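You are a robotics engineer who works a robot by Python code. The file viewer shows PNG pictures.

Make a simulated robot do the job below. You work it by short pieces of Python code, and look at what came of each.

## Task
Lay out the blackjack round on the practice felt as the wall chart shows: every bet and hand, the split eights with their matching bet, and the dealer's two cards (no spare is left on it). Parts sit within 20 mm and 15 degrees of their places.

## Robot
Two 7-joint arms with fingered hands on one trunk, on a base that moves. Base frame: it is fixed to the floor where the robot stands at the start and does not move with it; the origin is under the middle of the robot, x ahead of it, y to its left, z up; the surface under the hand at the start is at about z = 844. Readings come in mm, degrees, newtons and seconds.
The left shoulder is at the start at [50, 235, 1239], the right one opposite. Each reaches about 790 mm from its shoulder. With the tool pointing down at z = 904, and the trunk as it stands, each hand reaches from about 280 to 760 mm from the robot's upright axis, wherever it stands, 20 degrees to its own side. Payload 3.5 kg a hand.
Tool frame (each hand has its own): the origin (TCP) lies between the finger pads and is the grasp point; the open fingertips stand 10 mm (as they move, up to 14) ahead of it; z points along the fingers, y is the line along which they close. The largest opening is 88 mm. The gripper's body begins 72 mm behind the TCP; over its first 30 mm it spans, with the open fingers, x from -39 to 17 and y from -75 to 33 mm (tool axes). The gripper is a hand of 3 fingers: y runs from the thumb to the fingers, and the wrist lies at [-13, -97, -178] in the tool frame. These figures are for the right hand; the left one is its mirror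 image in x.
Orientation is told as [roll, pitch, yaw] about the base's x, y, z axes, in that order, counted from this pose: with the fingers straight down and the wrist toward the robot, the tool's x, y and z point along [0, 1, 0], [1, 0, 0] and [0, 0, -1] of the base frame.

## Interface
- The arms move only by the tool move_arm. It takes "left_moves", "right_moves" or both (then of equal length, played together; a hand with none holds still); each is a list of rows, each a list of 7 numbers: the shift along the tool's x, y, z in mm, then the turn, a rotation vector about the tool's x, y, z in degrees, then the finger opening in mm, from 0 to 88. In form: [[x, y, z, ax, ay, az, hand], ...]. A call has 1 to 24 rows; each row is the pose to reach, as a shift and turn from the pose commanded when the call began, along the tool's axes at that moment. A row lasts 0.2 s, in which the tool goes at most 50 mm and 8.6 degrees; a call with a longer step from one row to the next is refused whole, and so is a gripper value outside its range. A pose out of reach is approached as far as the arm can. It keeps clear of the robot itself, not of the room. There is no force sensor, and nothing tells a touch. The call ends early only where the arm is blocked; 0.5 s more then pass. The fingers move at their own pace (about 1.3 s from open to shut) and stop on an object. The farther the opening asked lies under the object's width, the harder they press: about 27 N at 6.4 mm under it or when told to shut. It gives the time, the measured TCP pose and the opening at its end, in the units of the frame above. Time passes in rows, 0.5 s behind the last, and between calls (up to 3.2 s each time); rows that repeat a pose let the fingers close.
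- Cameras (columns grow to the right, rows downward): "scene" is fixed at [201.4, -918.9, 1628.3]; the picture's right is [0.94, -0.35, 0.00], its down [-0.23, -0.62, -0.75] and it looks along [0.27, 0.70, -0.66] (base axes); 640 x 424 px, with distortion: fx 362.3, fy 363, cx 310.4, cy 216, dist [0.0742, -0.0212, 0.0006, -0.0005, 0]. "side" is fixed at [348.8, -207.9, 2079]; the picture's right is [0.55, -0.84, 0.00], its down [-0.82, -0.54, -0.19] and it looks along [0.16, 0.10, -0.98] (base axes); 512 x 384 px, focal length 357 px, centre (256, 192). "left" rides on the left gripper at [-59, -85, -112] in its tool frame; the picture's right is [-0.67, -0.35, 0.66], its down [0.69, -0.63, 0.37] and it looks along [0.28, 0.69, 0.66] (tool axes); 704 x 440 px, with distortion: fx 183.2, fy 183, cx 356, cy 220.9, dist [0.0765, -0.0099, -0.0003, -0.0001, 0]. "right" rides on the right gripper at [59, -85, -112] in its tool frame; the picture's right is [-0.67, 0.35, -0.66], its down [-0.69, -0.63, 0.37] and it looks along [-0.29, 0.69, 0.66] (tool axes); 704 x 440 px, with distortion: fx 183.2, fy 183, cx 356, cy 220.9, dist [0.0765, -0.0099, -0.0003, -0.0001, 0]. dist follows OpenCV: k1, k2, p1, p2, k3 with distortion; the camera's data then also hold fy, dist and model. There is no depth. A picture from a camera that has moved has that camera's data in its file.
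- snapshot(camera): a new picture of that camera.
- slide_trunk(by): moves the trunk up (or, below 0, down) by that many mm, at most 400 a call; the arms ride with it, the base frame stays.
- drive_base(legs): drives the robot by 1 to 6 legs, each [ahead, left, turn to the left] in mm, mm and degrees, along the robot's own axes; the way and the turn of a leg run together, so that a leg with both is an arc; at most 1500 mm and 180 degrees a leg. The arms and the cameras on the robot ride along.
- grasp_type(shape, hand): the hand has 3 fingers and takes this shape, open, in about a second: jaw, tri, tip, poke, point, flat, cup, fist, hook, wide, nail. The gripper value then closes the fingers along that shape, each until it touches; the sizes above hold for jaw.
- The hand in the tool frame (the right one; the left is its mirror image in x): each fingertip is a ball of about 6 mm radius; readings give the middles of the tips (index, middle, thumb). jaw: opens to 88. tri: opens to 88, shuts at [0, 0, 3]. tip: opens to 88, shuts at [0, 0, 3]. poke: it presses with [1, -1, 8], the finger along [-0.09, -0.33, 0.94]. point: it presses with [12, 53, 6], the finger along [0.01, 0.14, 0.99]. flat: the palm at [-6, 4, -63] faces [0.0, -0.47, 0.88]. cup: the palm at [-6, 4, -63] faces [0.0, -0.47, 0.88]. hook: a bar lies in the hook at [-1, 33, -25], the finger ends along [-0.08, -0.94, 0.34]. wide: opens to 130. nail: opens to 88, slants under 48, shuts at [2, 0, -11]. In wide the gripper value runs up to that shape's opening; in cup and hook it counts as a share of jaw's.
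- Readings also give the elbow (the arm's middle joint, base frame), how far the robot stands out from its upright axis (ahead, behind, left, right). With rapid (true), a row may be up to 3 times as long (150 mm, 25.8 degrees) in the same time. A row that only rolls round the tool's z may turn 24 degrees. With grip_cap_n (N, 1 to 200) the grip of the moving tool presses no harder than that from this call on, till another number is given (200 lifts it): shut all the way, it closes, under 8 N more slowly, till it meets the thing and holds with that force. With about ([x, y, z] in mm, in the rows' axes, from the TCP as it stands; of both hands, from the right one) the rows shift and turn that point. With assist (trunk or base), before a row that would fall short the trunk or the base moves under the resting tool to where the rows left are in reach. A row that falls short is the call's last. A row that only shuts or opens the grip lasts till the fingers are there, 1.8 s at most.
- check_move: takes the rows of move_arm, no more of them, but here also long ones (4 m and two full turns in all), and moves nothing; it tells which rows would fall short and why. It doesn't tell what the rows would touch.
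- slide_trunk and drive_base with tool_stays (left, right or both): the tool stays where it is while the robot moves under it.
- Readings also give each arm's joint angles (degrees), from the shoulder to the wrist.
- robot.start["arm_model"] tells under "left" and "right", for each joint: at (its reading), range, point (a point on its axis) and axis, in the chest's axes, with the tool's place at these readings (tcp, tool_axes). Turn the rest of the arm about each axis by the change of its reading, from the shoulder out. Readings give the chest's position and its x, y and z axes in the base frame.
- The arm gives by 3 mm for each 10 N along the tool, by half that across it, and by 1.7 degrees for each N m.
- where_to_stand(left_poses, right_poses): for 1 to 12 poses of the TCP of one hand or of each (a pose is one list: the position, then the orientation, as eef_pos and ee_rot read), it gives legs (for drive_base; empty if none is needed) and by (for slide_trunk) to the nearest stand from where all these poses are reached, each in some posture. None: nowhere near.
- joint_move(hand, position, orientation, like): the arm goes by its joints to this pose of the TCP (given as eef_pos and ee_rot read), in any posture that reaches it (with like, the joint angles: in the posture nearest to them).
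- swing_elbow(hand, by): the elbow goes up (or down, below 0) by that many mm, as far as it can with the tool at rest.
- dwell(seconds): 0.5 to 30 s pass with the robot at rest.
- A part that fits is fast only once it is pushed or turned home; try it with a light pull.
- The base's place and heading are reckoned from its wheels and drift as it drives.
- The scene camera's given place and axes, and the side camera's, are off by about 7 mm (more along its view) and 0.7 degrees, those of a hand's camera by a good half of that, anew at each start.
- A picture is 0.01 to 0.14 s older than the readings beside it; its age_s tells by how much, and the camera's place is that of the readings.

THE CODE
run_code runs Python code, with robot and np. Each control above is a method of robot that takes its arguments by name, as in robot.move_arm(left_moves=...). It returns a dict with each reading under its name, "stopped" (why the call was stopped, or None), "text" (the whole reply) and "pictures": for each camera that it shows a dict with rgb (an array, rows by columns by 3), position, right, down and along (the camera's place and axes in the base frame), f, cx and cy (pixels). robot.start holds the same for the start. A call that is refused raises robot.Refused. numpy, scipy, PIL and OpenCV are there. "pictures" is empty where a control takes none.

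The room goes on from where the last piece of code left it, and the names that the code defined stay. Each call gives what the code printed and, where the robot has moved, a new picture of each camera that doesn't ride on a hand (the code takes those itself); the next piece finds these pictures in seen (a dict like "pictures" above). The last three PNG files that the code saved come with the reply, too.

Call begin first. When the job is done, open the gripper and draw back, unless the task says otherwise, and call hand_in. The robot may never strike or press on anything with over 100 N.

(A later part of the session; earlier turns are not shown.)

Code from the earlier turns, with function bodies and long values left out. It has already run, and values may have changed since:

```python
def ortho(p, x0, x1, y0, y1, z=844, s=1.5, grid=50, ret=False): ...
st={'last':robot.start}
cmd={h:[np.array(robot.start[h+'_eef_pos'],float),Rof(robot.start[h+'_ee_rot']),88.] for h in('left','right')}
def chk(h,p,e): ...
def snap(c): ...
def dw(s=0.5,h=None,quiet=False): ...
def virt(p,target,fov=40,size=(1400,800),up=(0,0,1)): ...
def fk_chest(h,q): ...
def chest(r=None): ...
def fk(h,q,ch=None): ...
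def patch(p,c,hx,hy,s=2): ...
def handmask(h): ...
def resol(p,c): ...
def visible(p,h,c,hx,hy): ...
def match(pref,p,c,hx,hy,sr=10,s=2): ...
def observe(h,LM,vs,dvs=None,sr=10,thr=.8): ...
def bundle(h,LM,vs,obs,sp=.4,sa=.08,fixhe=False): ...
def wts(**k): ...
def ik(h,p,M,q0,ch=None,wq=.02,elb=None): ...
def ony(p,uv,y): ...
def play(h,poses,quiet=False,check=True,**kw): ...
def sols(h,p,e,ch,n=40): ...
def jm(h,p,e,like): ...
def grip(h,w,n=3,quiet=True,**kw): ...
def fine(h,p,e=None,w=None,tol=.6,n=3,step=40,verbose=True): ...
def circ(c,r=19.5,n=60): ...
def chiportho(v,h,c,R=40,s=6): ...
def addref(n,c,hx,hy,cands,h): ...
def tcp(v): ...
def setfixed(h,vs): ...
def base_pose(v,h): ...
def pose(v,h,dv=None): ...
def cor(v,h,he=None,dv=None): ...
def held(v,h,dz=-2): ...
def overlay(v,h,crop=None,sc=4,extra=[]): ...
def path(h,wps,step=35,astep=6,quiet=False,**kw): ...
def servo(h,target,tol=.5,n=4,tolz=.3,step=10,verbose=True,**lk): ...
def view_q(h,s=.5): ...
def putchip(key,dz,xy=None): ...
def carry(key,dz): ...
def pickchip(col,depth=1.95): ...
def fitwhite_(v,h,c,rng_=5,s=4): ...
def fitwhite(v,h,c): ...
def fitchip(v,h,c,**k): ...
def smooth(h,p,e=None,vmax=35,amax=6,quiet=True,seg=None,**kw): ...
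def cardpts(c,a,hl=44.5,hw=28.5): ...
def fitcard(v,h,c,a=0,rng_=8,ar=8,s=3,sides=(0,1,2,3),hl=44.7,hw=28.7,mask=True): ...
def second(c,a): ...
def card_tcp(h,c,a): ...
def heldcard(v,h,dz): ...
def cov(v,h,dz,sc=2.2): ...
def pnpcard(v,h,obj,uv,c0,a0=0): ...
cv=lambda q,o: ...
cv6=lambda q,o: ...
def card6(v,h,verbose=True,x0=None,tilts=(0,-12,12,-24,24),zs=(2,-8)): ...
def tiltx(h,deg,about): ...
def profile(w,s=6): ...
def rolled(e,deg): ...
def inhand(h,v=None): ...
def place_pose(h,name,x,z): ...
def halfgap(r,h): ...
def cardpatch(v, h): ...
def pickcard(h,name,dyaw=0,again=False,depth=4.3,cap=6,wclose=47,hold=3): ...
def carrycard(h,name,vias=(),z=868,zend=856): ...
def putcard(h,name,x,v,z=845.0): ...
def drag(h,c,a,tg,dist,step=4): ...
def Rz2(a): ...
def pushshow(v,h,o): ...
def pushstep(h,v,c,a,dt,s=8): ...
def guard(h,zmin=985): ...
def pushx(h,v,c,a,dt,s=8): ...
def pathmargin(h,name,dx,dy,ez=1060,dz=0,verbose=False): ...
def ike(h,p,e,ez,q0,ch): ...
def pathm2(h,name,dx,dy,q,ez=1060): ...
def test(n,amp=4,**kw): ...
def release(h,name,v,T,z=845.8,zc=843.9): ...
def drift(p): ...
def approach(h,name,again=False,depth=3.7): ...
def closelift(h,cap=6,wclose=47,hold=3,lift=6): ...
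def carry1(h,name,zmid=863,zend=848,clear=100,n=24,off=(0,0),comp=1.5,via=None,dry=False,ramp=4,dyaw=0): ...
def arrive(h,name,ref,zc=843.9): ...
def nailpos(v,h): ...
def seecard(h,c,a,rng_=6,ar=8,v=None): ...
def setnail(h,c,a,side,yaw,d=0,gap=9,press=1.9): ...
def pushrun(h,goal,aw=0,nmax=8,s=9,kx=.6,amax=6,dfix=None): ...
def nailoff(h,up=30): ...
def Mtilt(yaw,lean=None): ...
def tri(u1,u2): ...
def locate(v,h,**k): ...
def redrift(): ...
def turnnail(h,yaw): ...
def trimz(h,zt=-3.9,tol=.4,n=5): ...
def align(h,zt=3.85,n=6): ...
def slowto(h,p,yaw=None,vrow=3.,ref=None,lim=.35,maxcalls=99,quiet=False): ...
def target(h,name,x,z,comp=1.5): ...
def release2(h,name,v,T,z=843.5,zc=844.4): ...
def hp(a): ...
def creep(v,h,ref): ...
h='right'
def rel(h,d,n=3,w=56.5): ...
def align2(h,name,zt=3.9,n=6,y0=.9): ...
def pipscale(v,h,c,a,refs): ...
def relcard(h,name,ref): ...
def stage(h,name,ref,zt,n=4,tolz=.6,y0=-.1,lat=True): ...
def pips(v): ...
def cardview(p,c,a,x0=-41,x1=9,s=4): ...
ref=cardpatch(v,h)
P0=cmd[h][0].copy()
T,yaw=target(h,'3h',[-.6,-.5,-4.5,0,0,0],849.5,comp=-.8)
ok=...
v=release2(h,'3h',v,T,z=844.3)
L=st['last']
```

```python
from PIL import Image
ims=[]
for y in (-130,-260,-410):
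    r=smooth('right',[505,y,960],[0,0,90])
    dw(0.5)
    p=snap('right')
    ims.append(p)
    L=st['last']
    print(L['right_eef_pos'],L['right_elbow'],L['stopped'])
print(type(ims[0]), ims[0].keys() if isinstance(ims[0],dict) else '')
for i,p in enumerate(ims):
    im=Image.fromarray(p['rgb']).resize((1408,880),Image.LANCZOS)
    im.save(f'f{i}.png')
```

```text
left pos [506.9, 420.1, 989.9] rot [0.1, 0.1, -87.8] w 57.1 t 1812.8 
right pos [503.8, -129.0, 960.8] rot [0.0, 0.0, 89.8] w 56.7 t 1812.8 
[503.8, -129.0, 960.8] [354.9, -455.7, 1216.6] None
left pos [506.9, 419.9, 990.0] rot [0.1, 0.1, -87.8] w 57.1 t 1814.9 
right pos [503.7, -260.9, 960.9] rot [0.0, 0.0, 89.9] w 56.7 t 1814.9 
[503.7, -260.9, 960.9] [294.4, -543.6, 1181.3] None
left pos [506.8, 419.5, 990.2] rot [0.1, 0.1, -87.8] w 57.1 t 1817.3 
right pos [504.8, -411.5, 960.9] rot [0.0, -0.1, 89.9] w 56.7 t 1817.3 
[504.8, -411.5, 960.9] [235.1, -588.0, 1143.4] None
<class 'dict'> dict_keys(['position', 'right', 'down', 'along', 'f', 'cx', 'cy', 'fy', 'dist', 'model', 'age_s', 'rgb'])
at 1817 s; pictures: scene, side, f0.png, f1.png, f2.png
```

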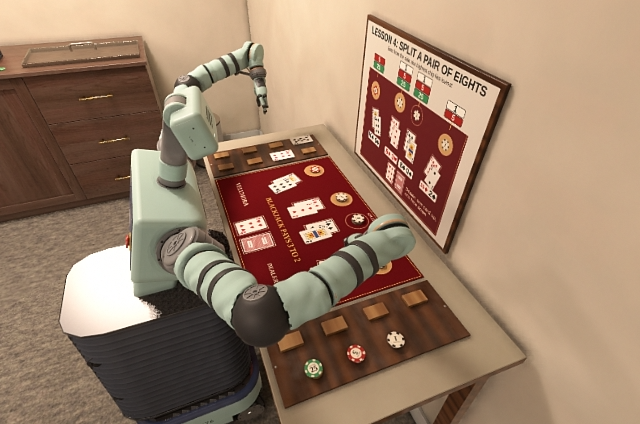

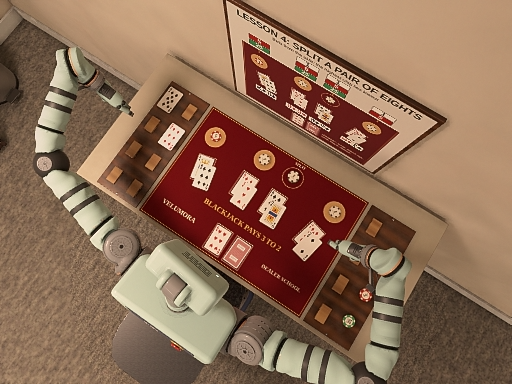

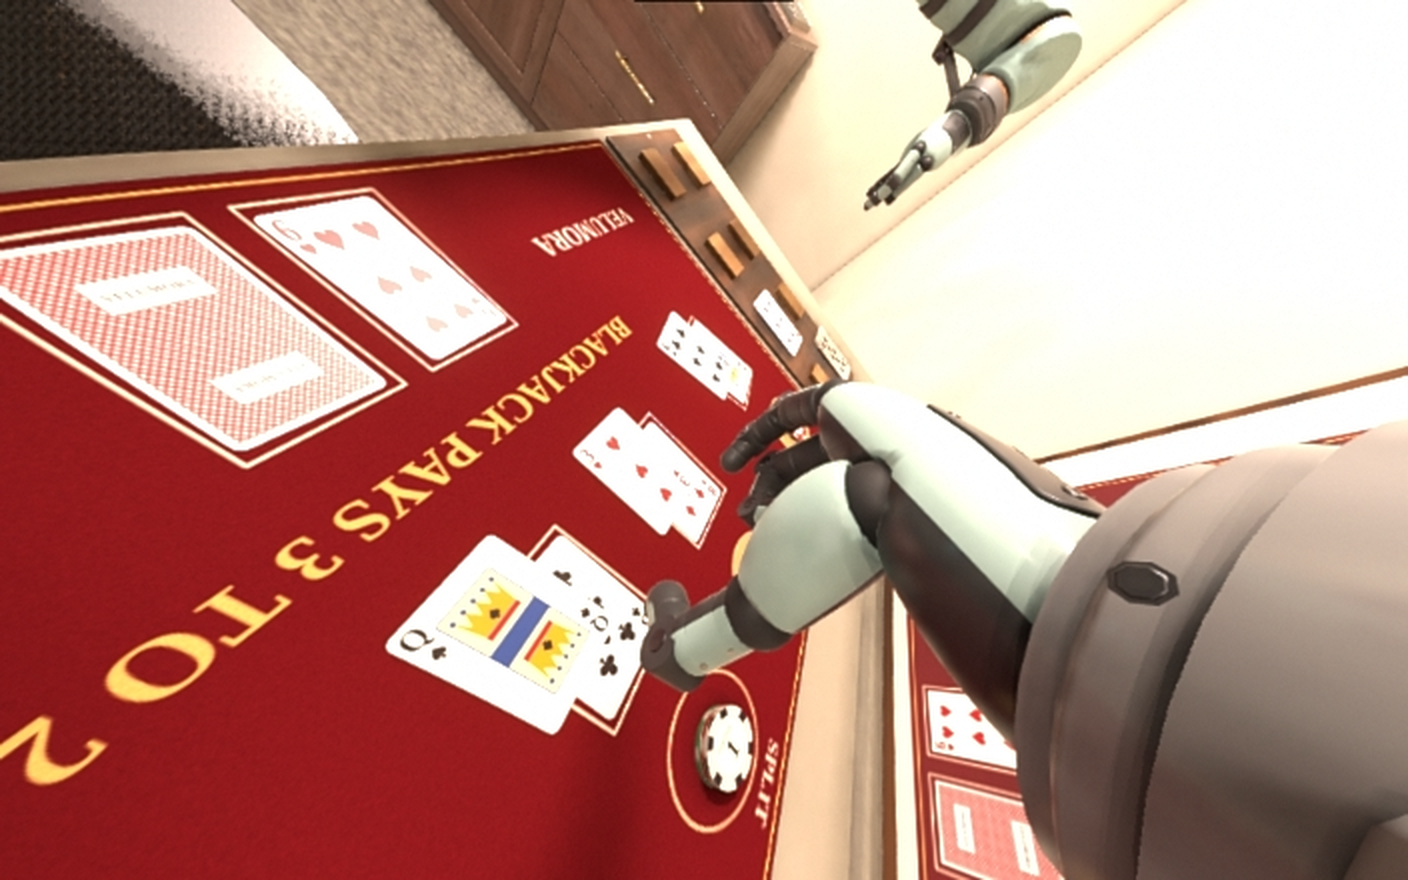

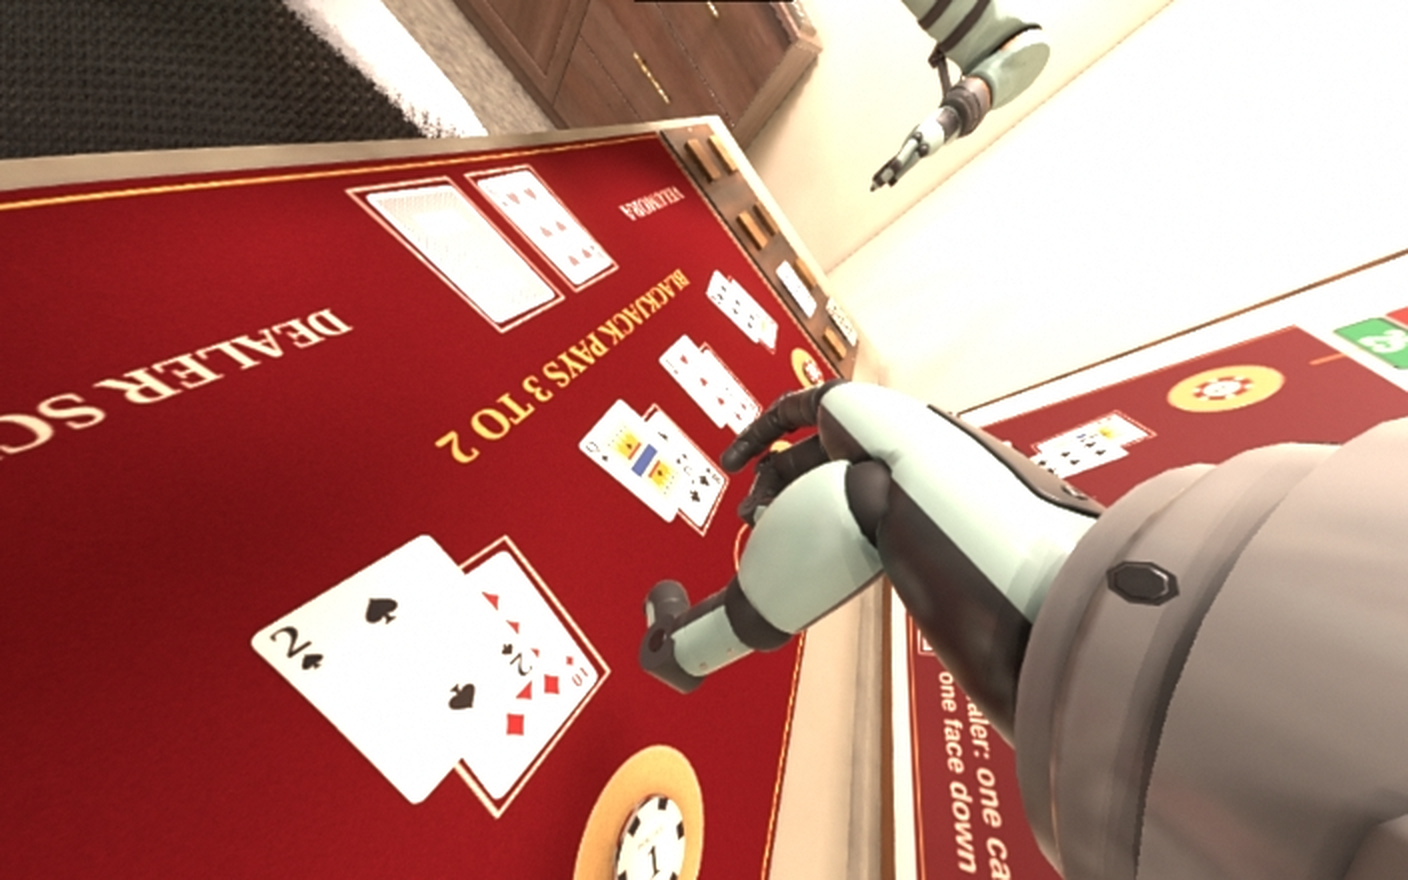

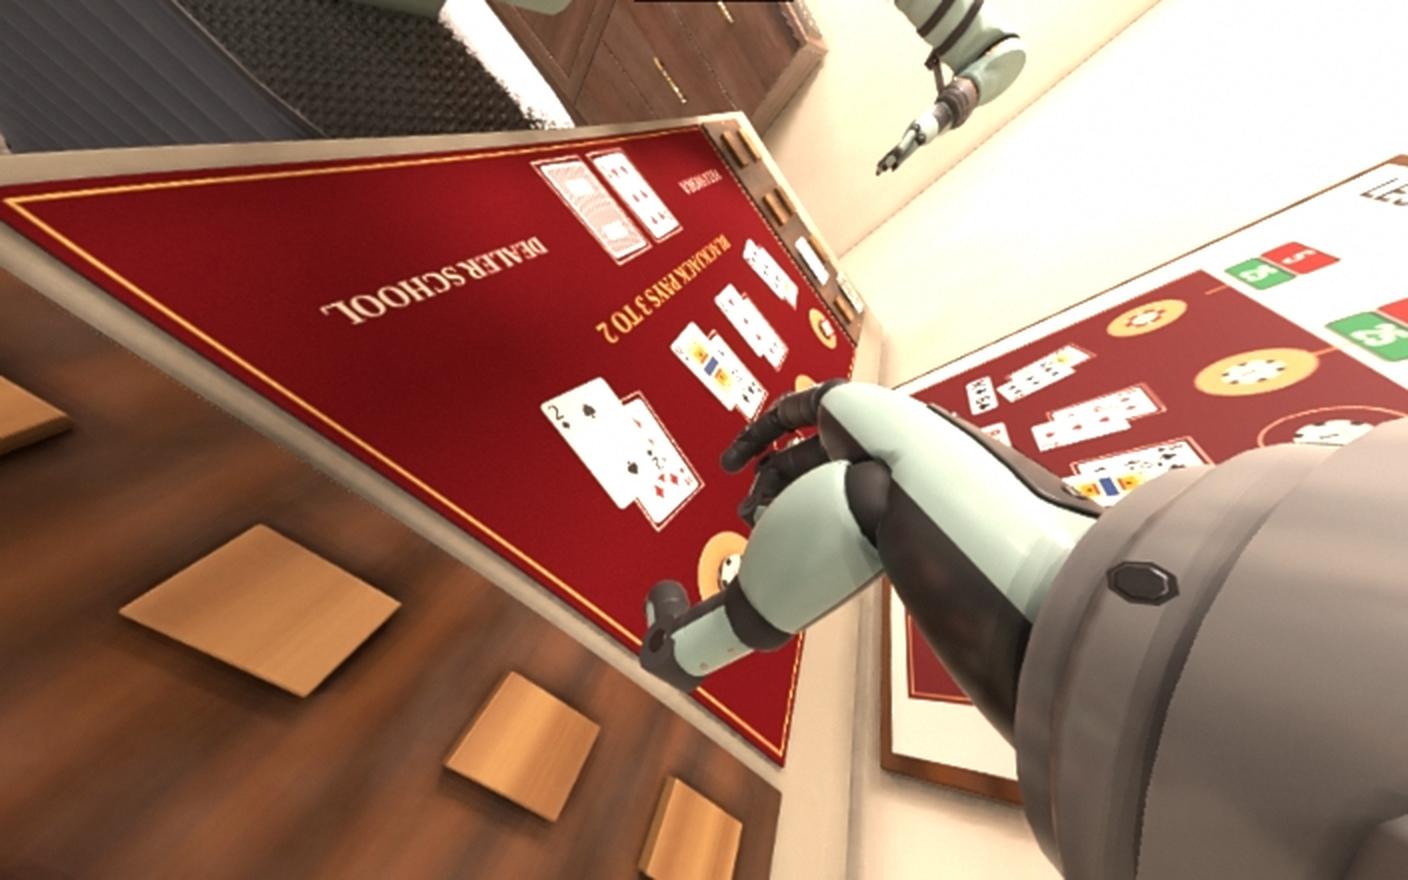

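```python
import cv2
ps=snap('side'); pc=snap('scene')
o1=ortho(ps,240,740,-640,460,s=1.3,ret=True)
print(type(o1), getattr(o1,'shape',None), getattr(o1,'size',None))
def toim(o):
    if isinstance(o,tuple): o=o[0]
    return o if isinstance(o,Image.Image) else Image.fromarray(np.asarray(o).astype(np.uint8))
toim(o1).save('f0.png')
# chart from the scene camera (homography on the frame's corners)
src=np.float32([[368,14],[511,82],[447,254],[353,149]])
W,H=1200,860
M=cv2.getPerspectiveTransform(src,np.float32([[0,0],[W,0],[W,H],[0,H]]))
Image.fromarray(cv2.warpPerspective(pc['rgb'],M,(W,H),flags=cv2.INTER_CUBIC)).save('f1.png')
```

```text
<class 'numpy.ndarray'> (650, 1430, 3) 2788500
at 1817 s; pictures: f0.png, f1.png
```

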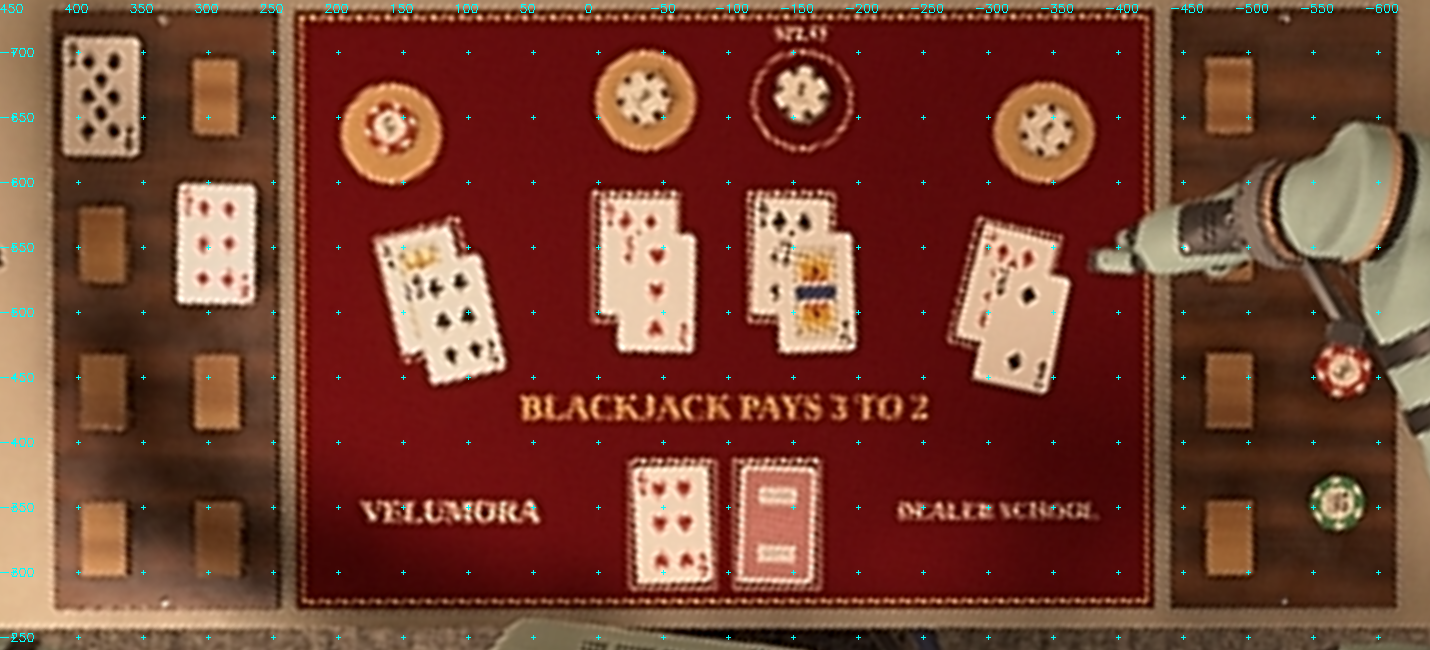

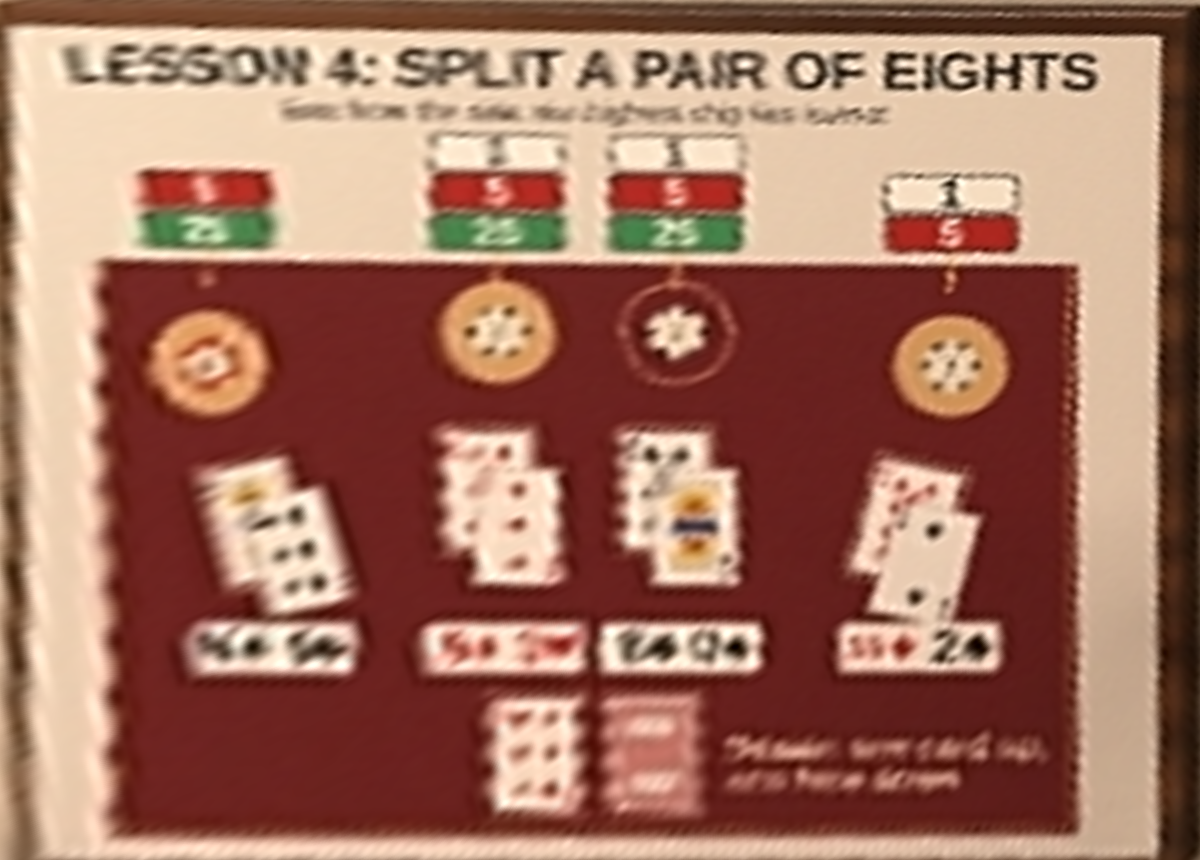

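```python
r=smooth('right',[505,-430,1010],[0,0,90])
L=st['last']; print(L['right_eef_pos'],L['right_elbow'],L['left_elbow'],L['stopped'])
r=robot.drive_base(legs=[[-200,0,0]])
print(r['stopped']); print(r['text'])
```

```text
[504.1, -431.3, 1008.6] [233.2, -592.2, 1149.7] [244.4, 420.7, 1108.8] None
None
time_s: 1820.4
left_eef_pos: [308.3, 421.0, 989.6]
left_ee_rot: [0.0, 0.1, -87.8]
left_width: 57.1
left_shape: nail
left_fingertips: [[0.4, 34.3, -5.6], [6.3, -3.2, -40.1], [0.6, -34.7, -7.3]]
left_joint angles: [103.0, 101.3, -77.8, 62.3, -90.2, 134.2, 37.6]
left_elbow: [45.2, 424.1, 1109.2]
right_eef_pos: [306.3, -429.8, 1009.2]
right_ee_rot: [0.1, 0.0, 89.8]
right_width: 56.7
right_shape: nail
right_fingertips: [[-0.1, 34.3, -5.2], [-8.1, -2.8, -40.3], [-0.1, -34.7, -7.3]]
right_joint angles: [146.7, 99.6, -118.4, 93.4, -64.8, 101.6, 75.9]
right_elbow: [33.6, -584.2, 1152.5]
trunk travel left (down, up): [-109.0, 345.0]
robot x, y, heading: [-170.2, -87.8, -0.5]
stands out: [539.0, 252.0, 665.0, 567.0]
chest position: [-101.2, -86.3, 1019.2]
chest axes: [[0.9501, -0.0075, -0.3118], [0.0077, 1.0, -0.0004], [0.3118, -0.002, 0.9501]]
at 1820 s; pictures: scene, side
```

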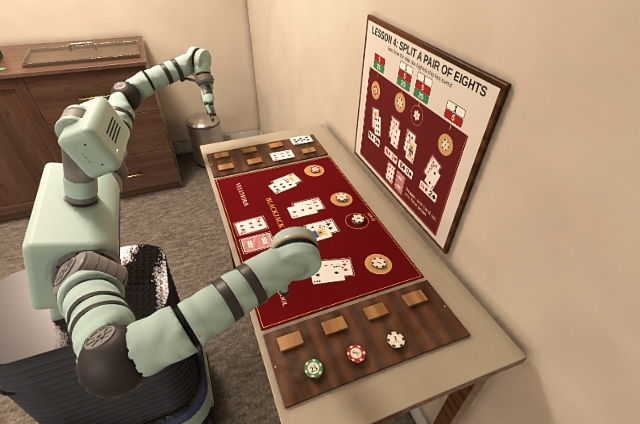

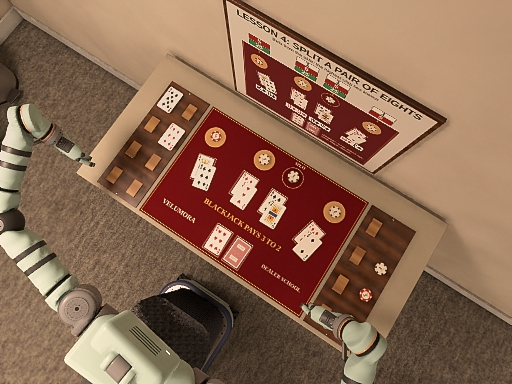

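```python
r=robot.move_arm(left_moves=[[0,0,0,0,0,0,88]]*3,right_moves=[[0,0,0,0,0,0,88]]*3)
r=robot.dwell(seconds=3)
print(r['left_width'],r['right_width'],r['left_eef_pos'],r['right_eef_pos'])
ps2=snap('side'); pc2=snap('scene')
toim(ortho(ps2,240,740,-640,460,s=1.3,ret=True)).save('f0.png')
Image.fromarray(pc2['rgb'][120:420,190:500]).resize((1240,1200),Image.LANCZOS).save('f1.png')
```

```text
77.7 86.0 [308.0, 420.9, 990.1] [305.9, -429.9, 1009.6]
at 1830 s; pictures: scene, side, f0.png, f1.png
```

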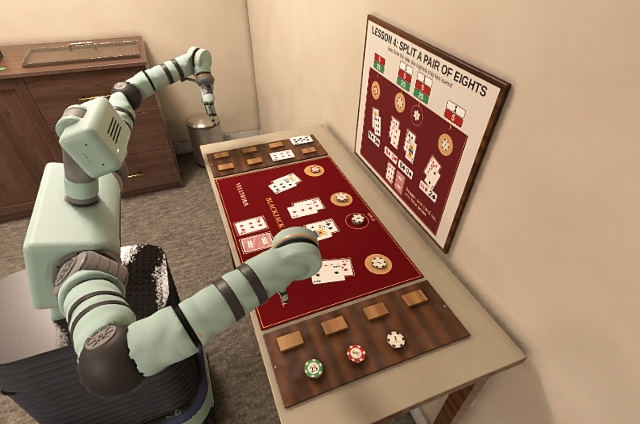

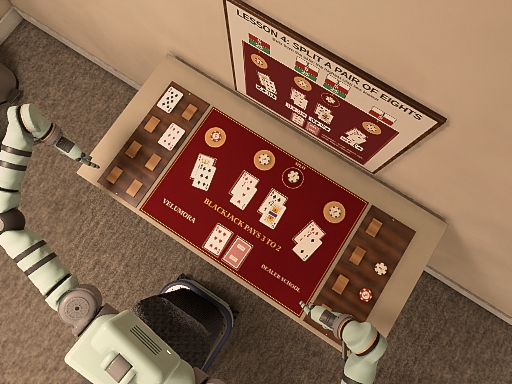

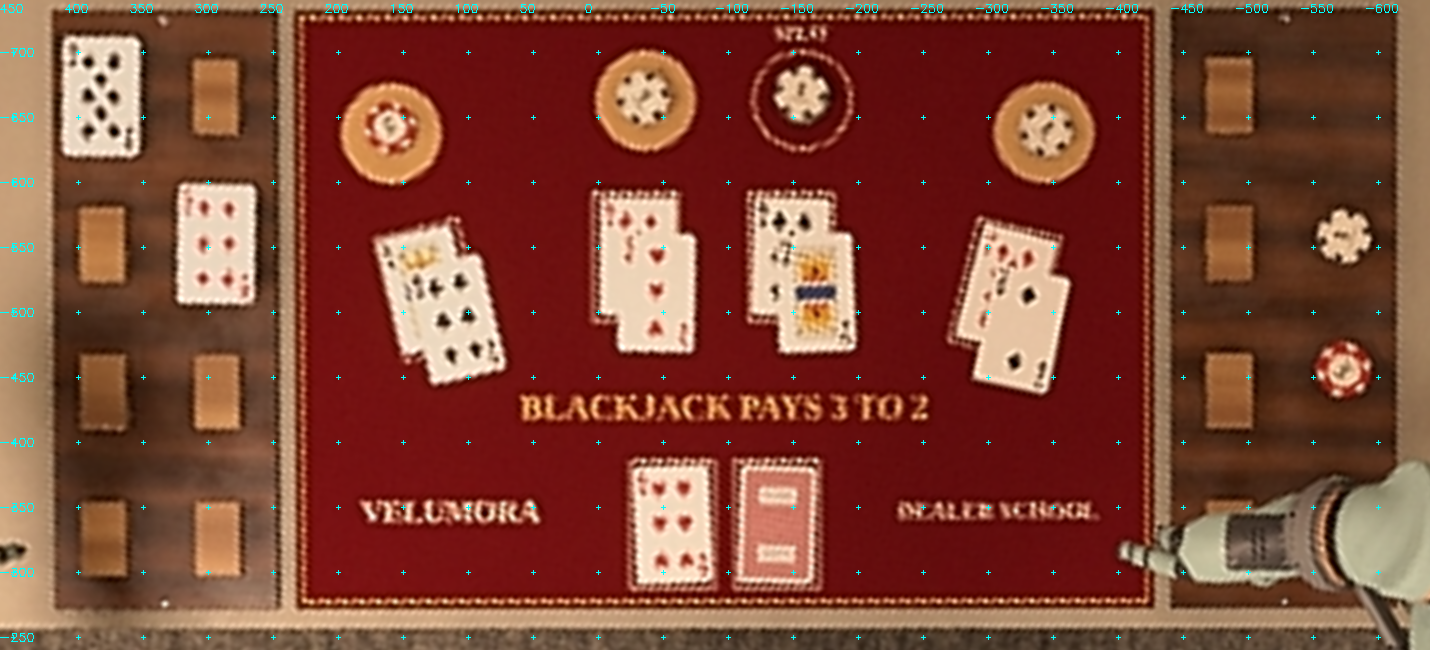

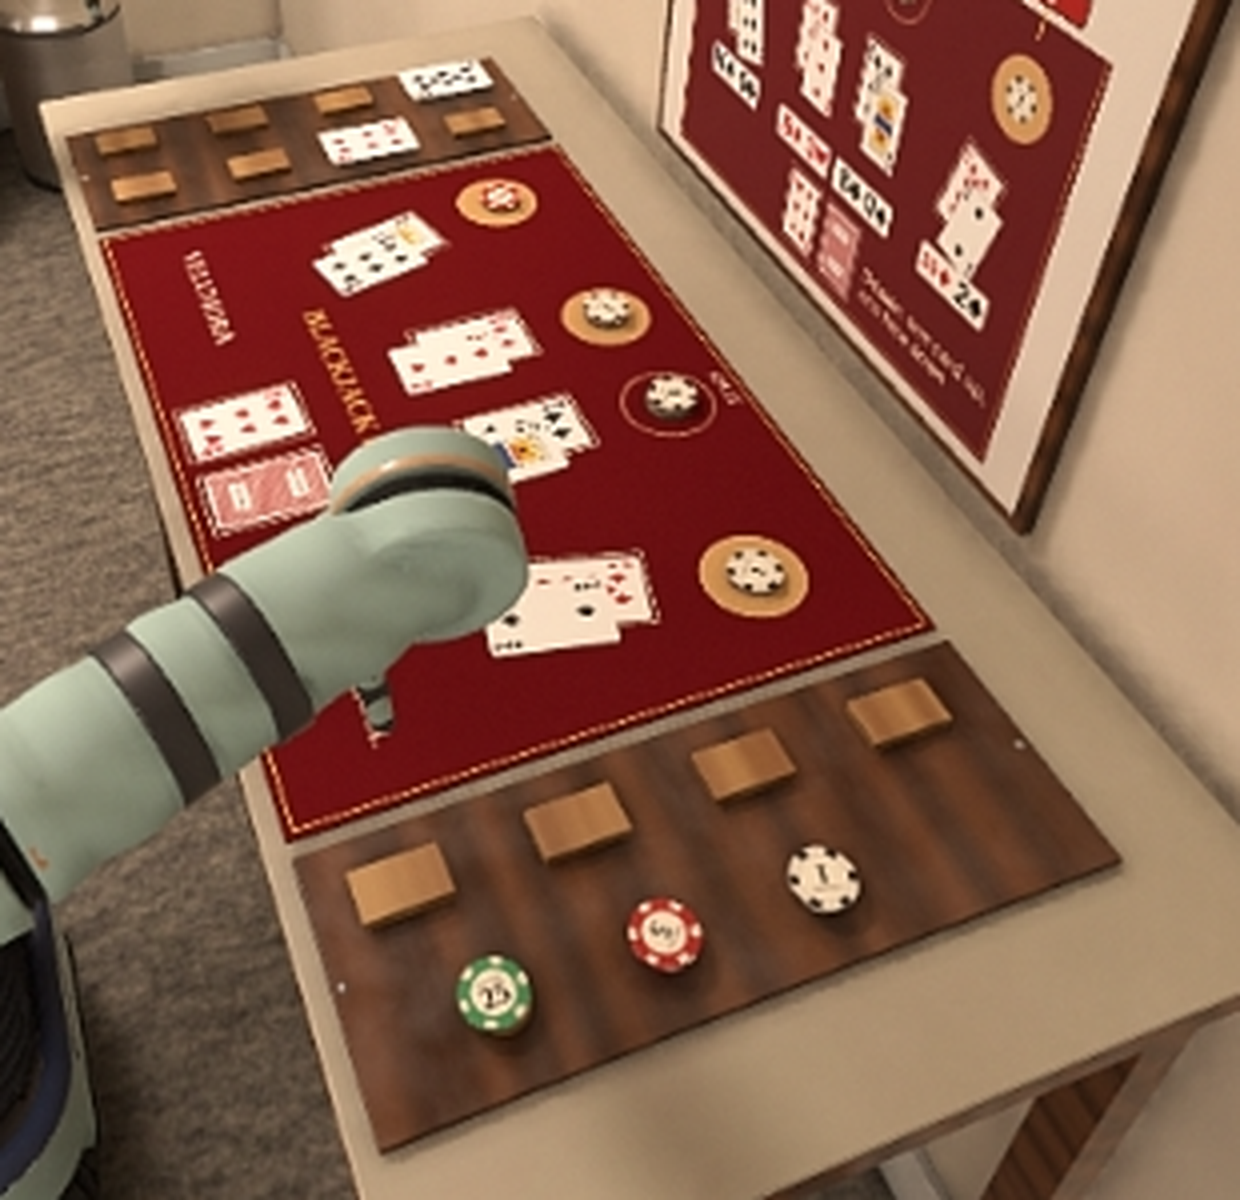

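Request:
hand_in()

```text
Handed in.
```

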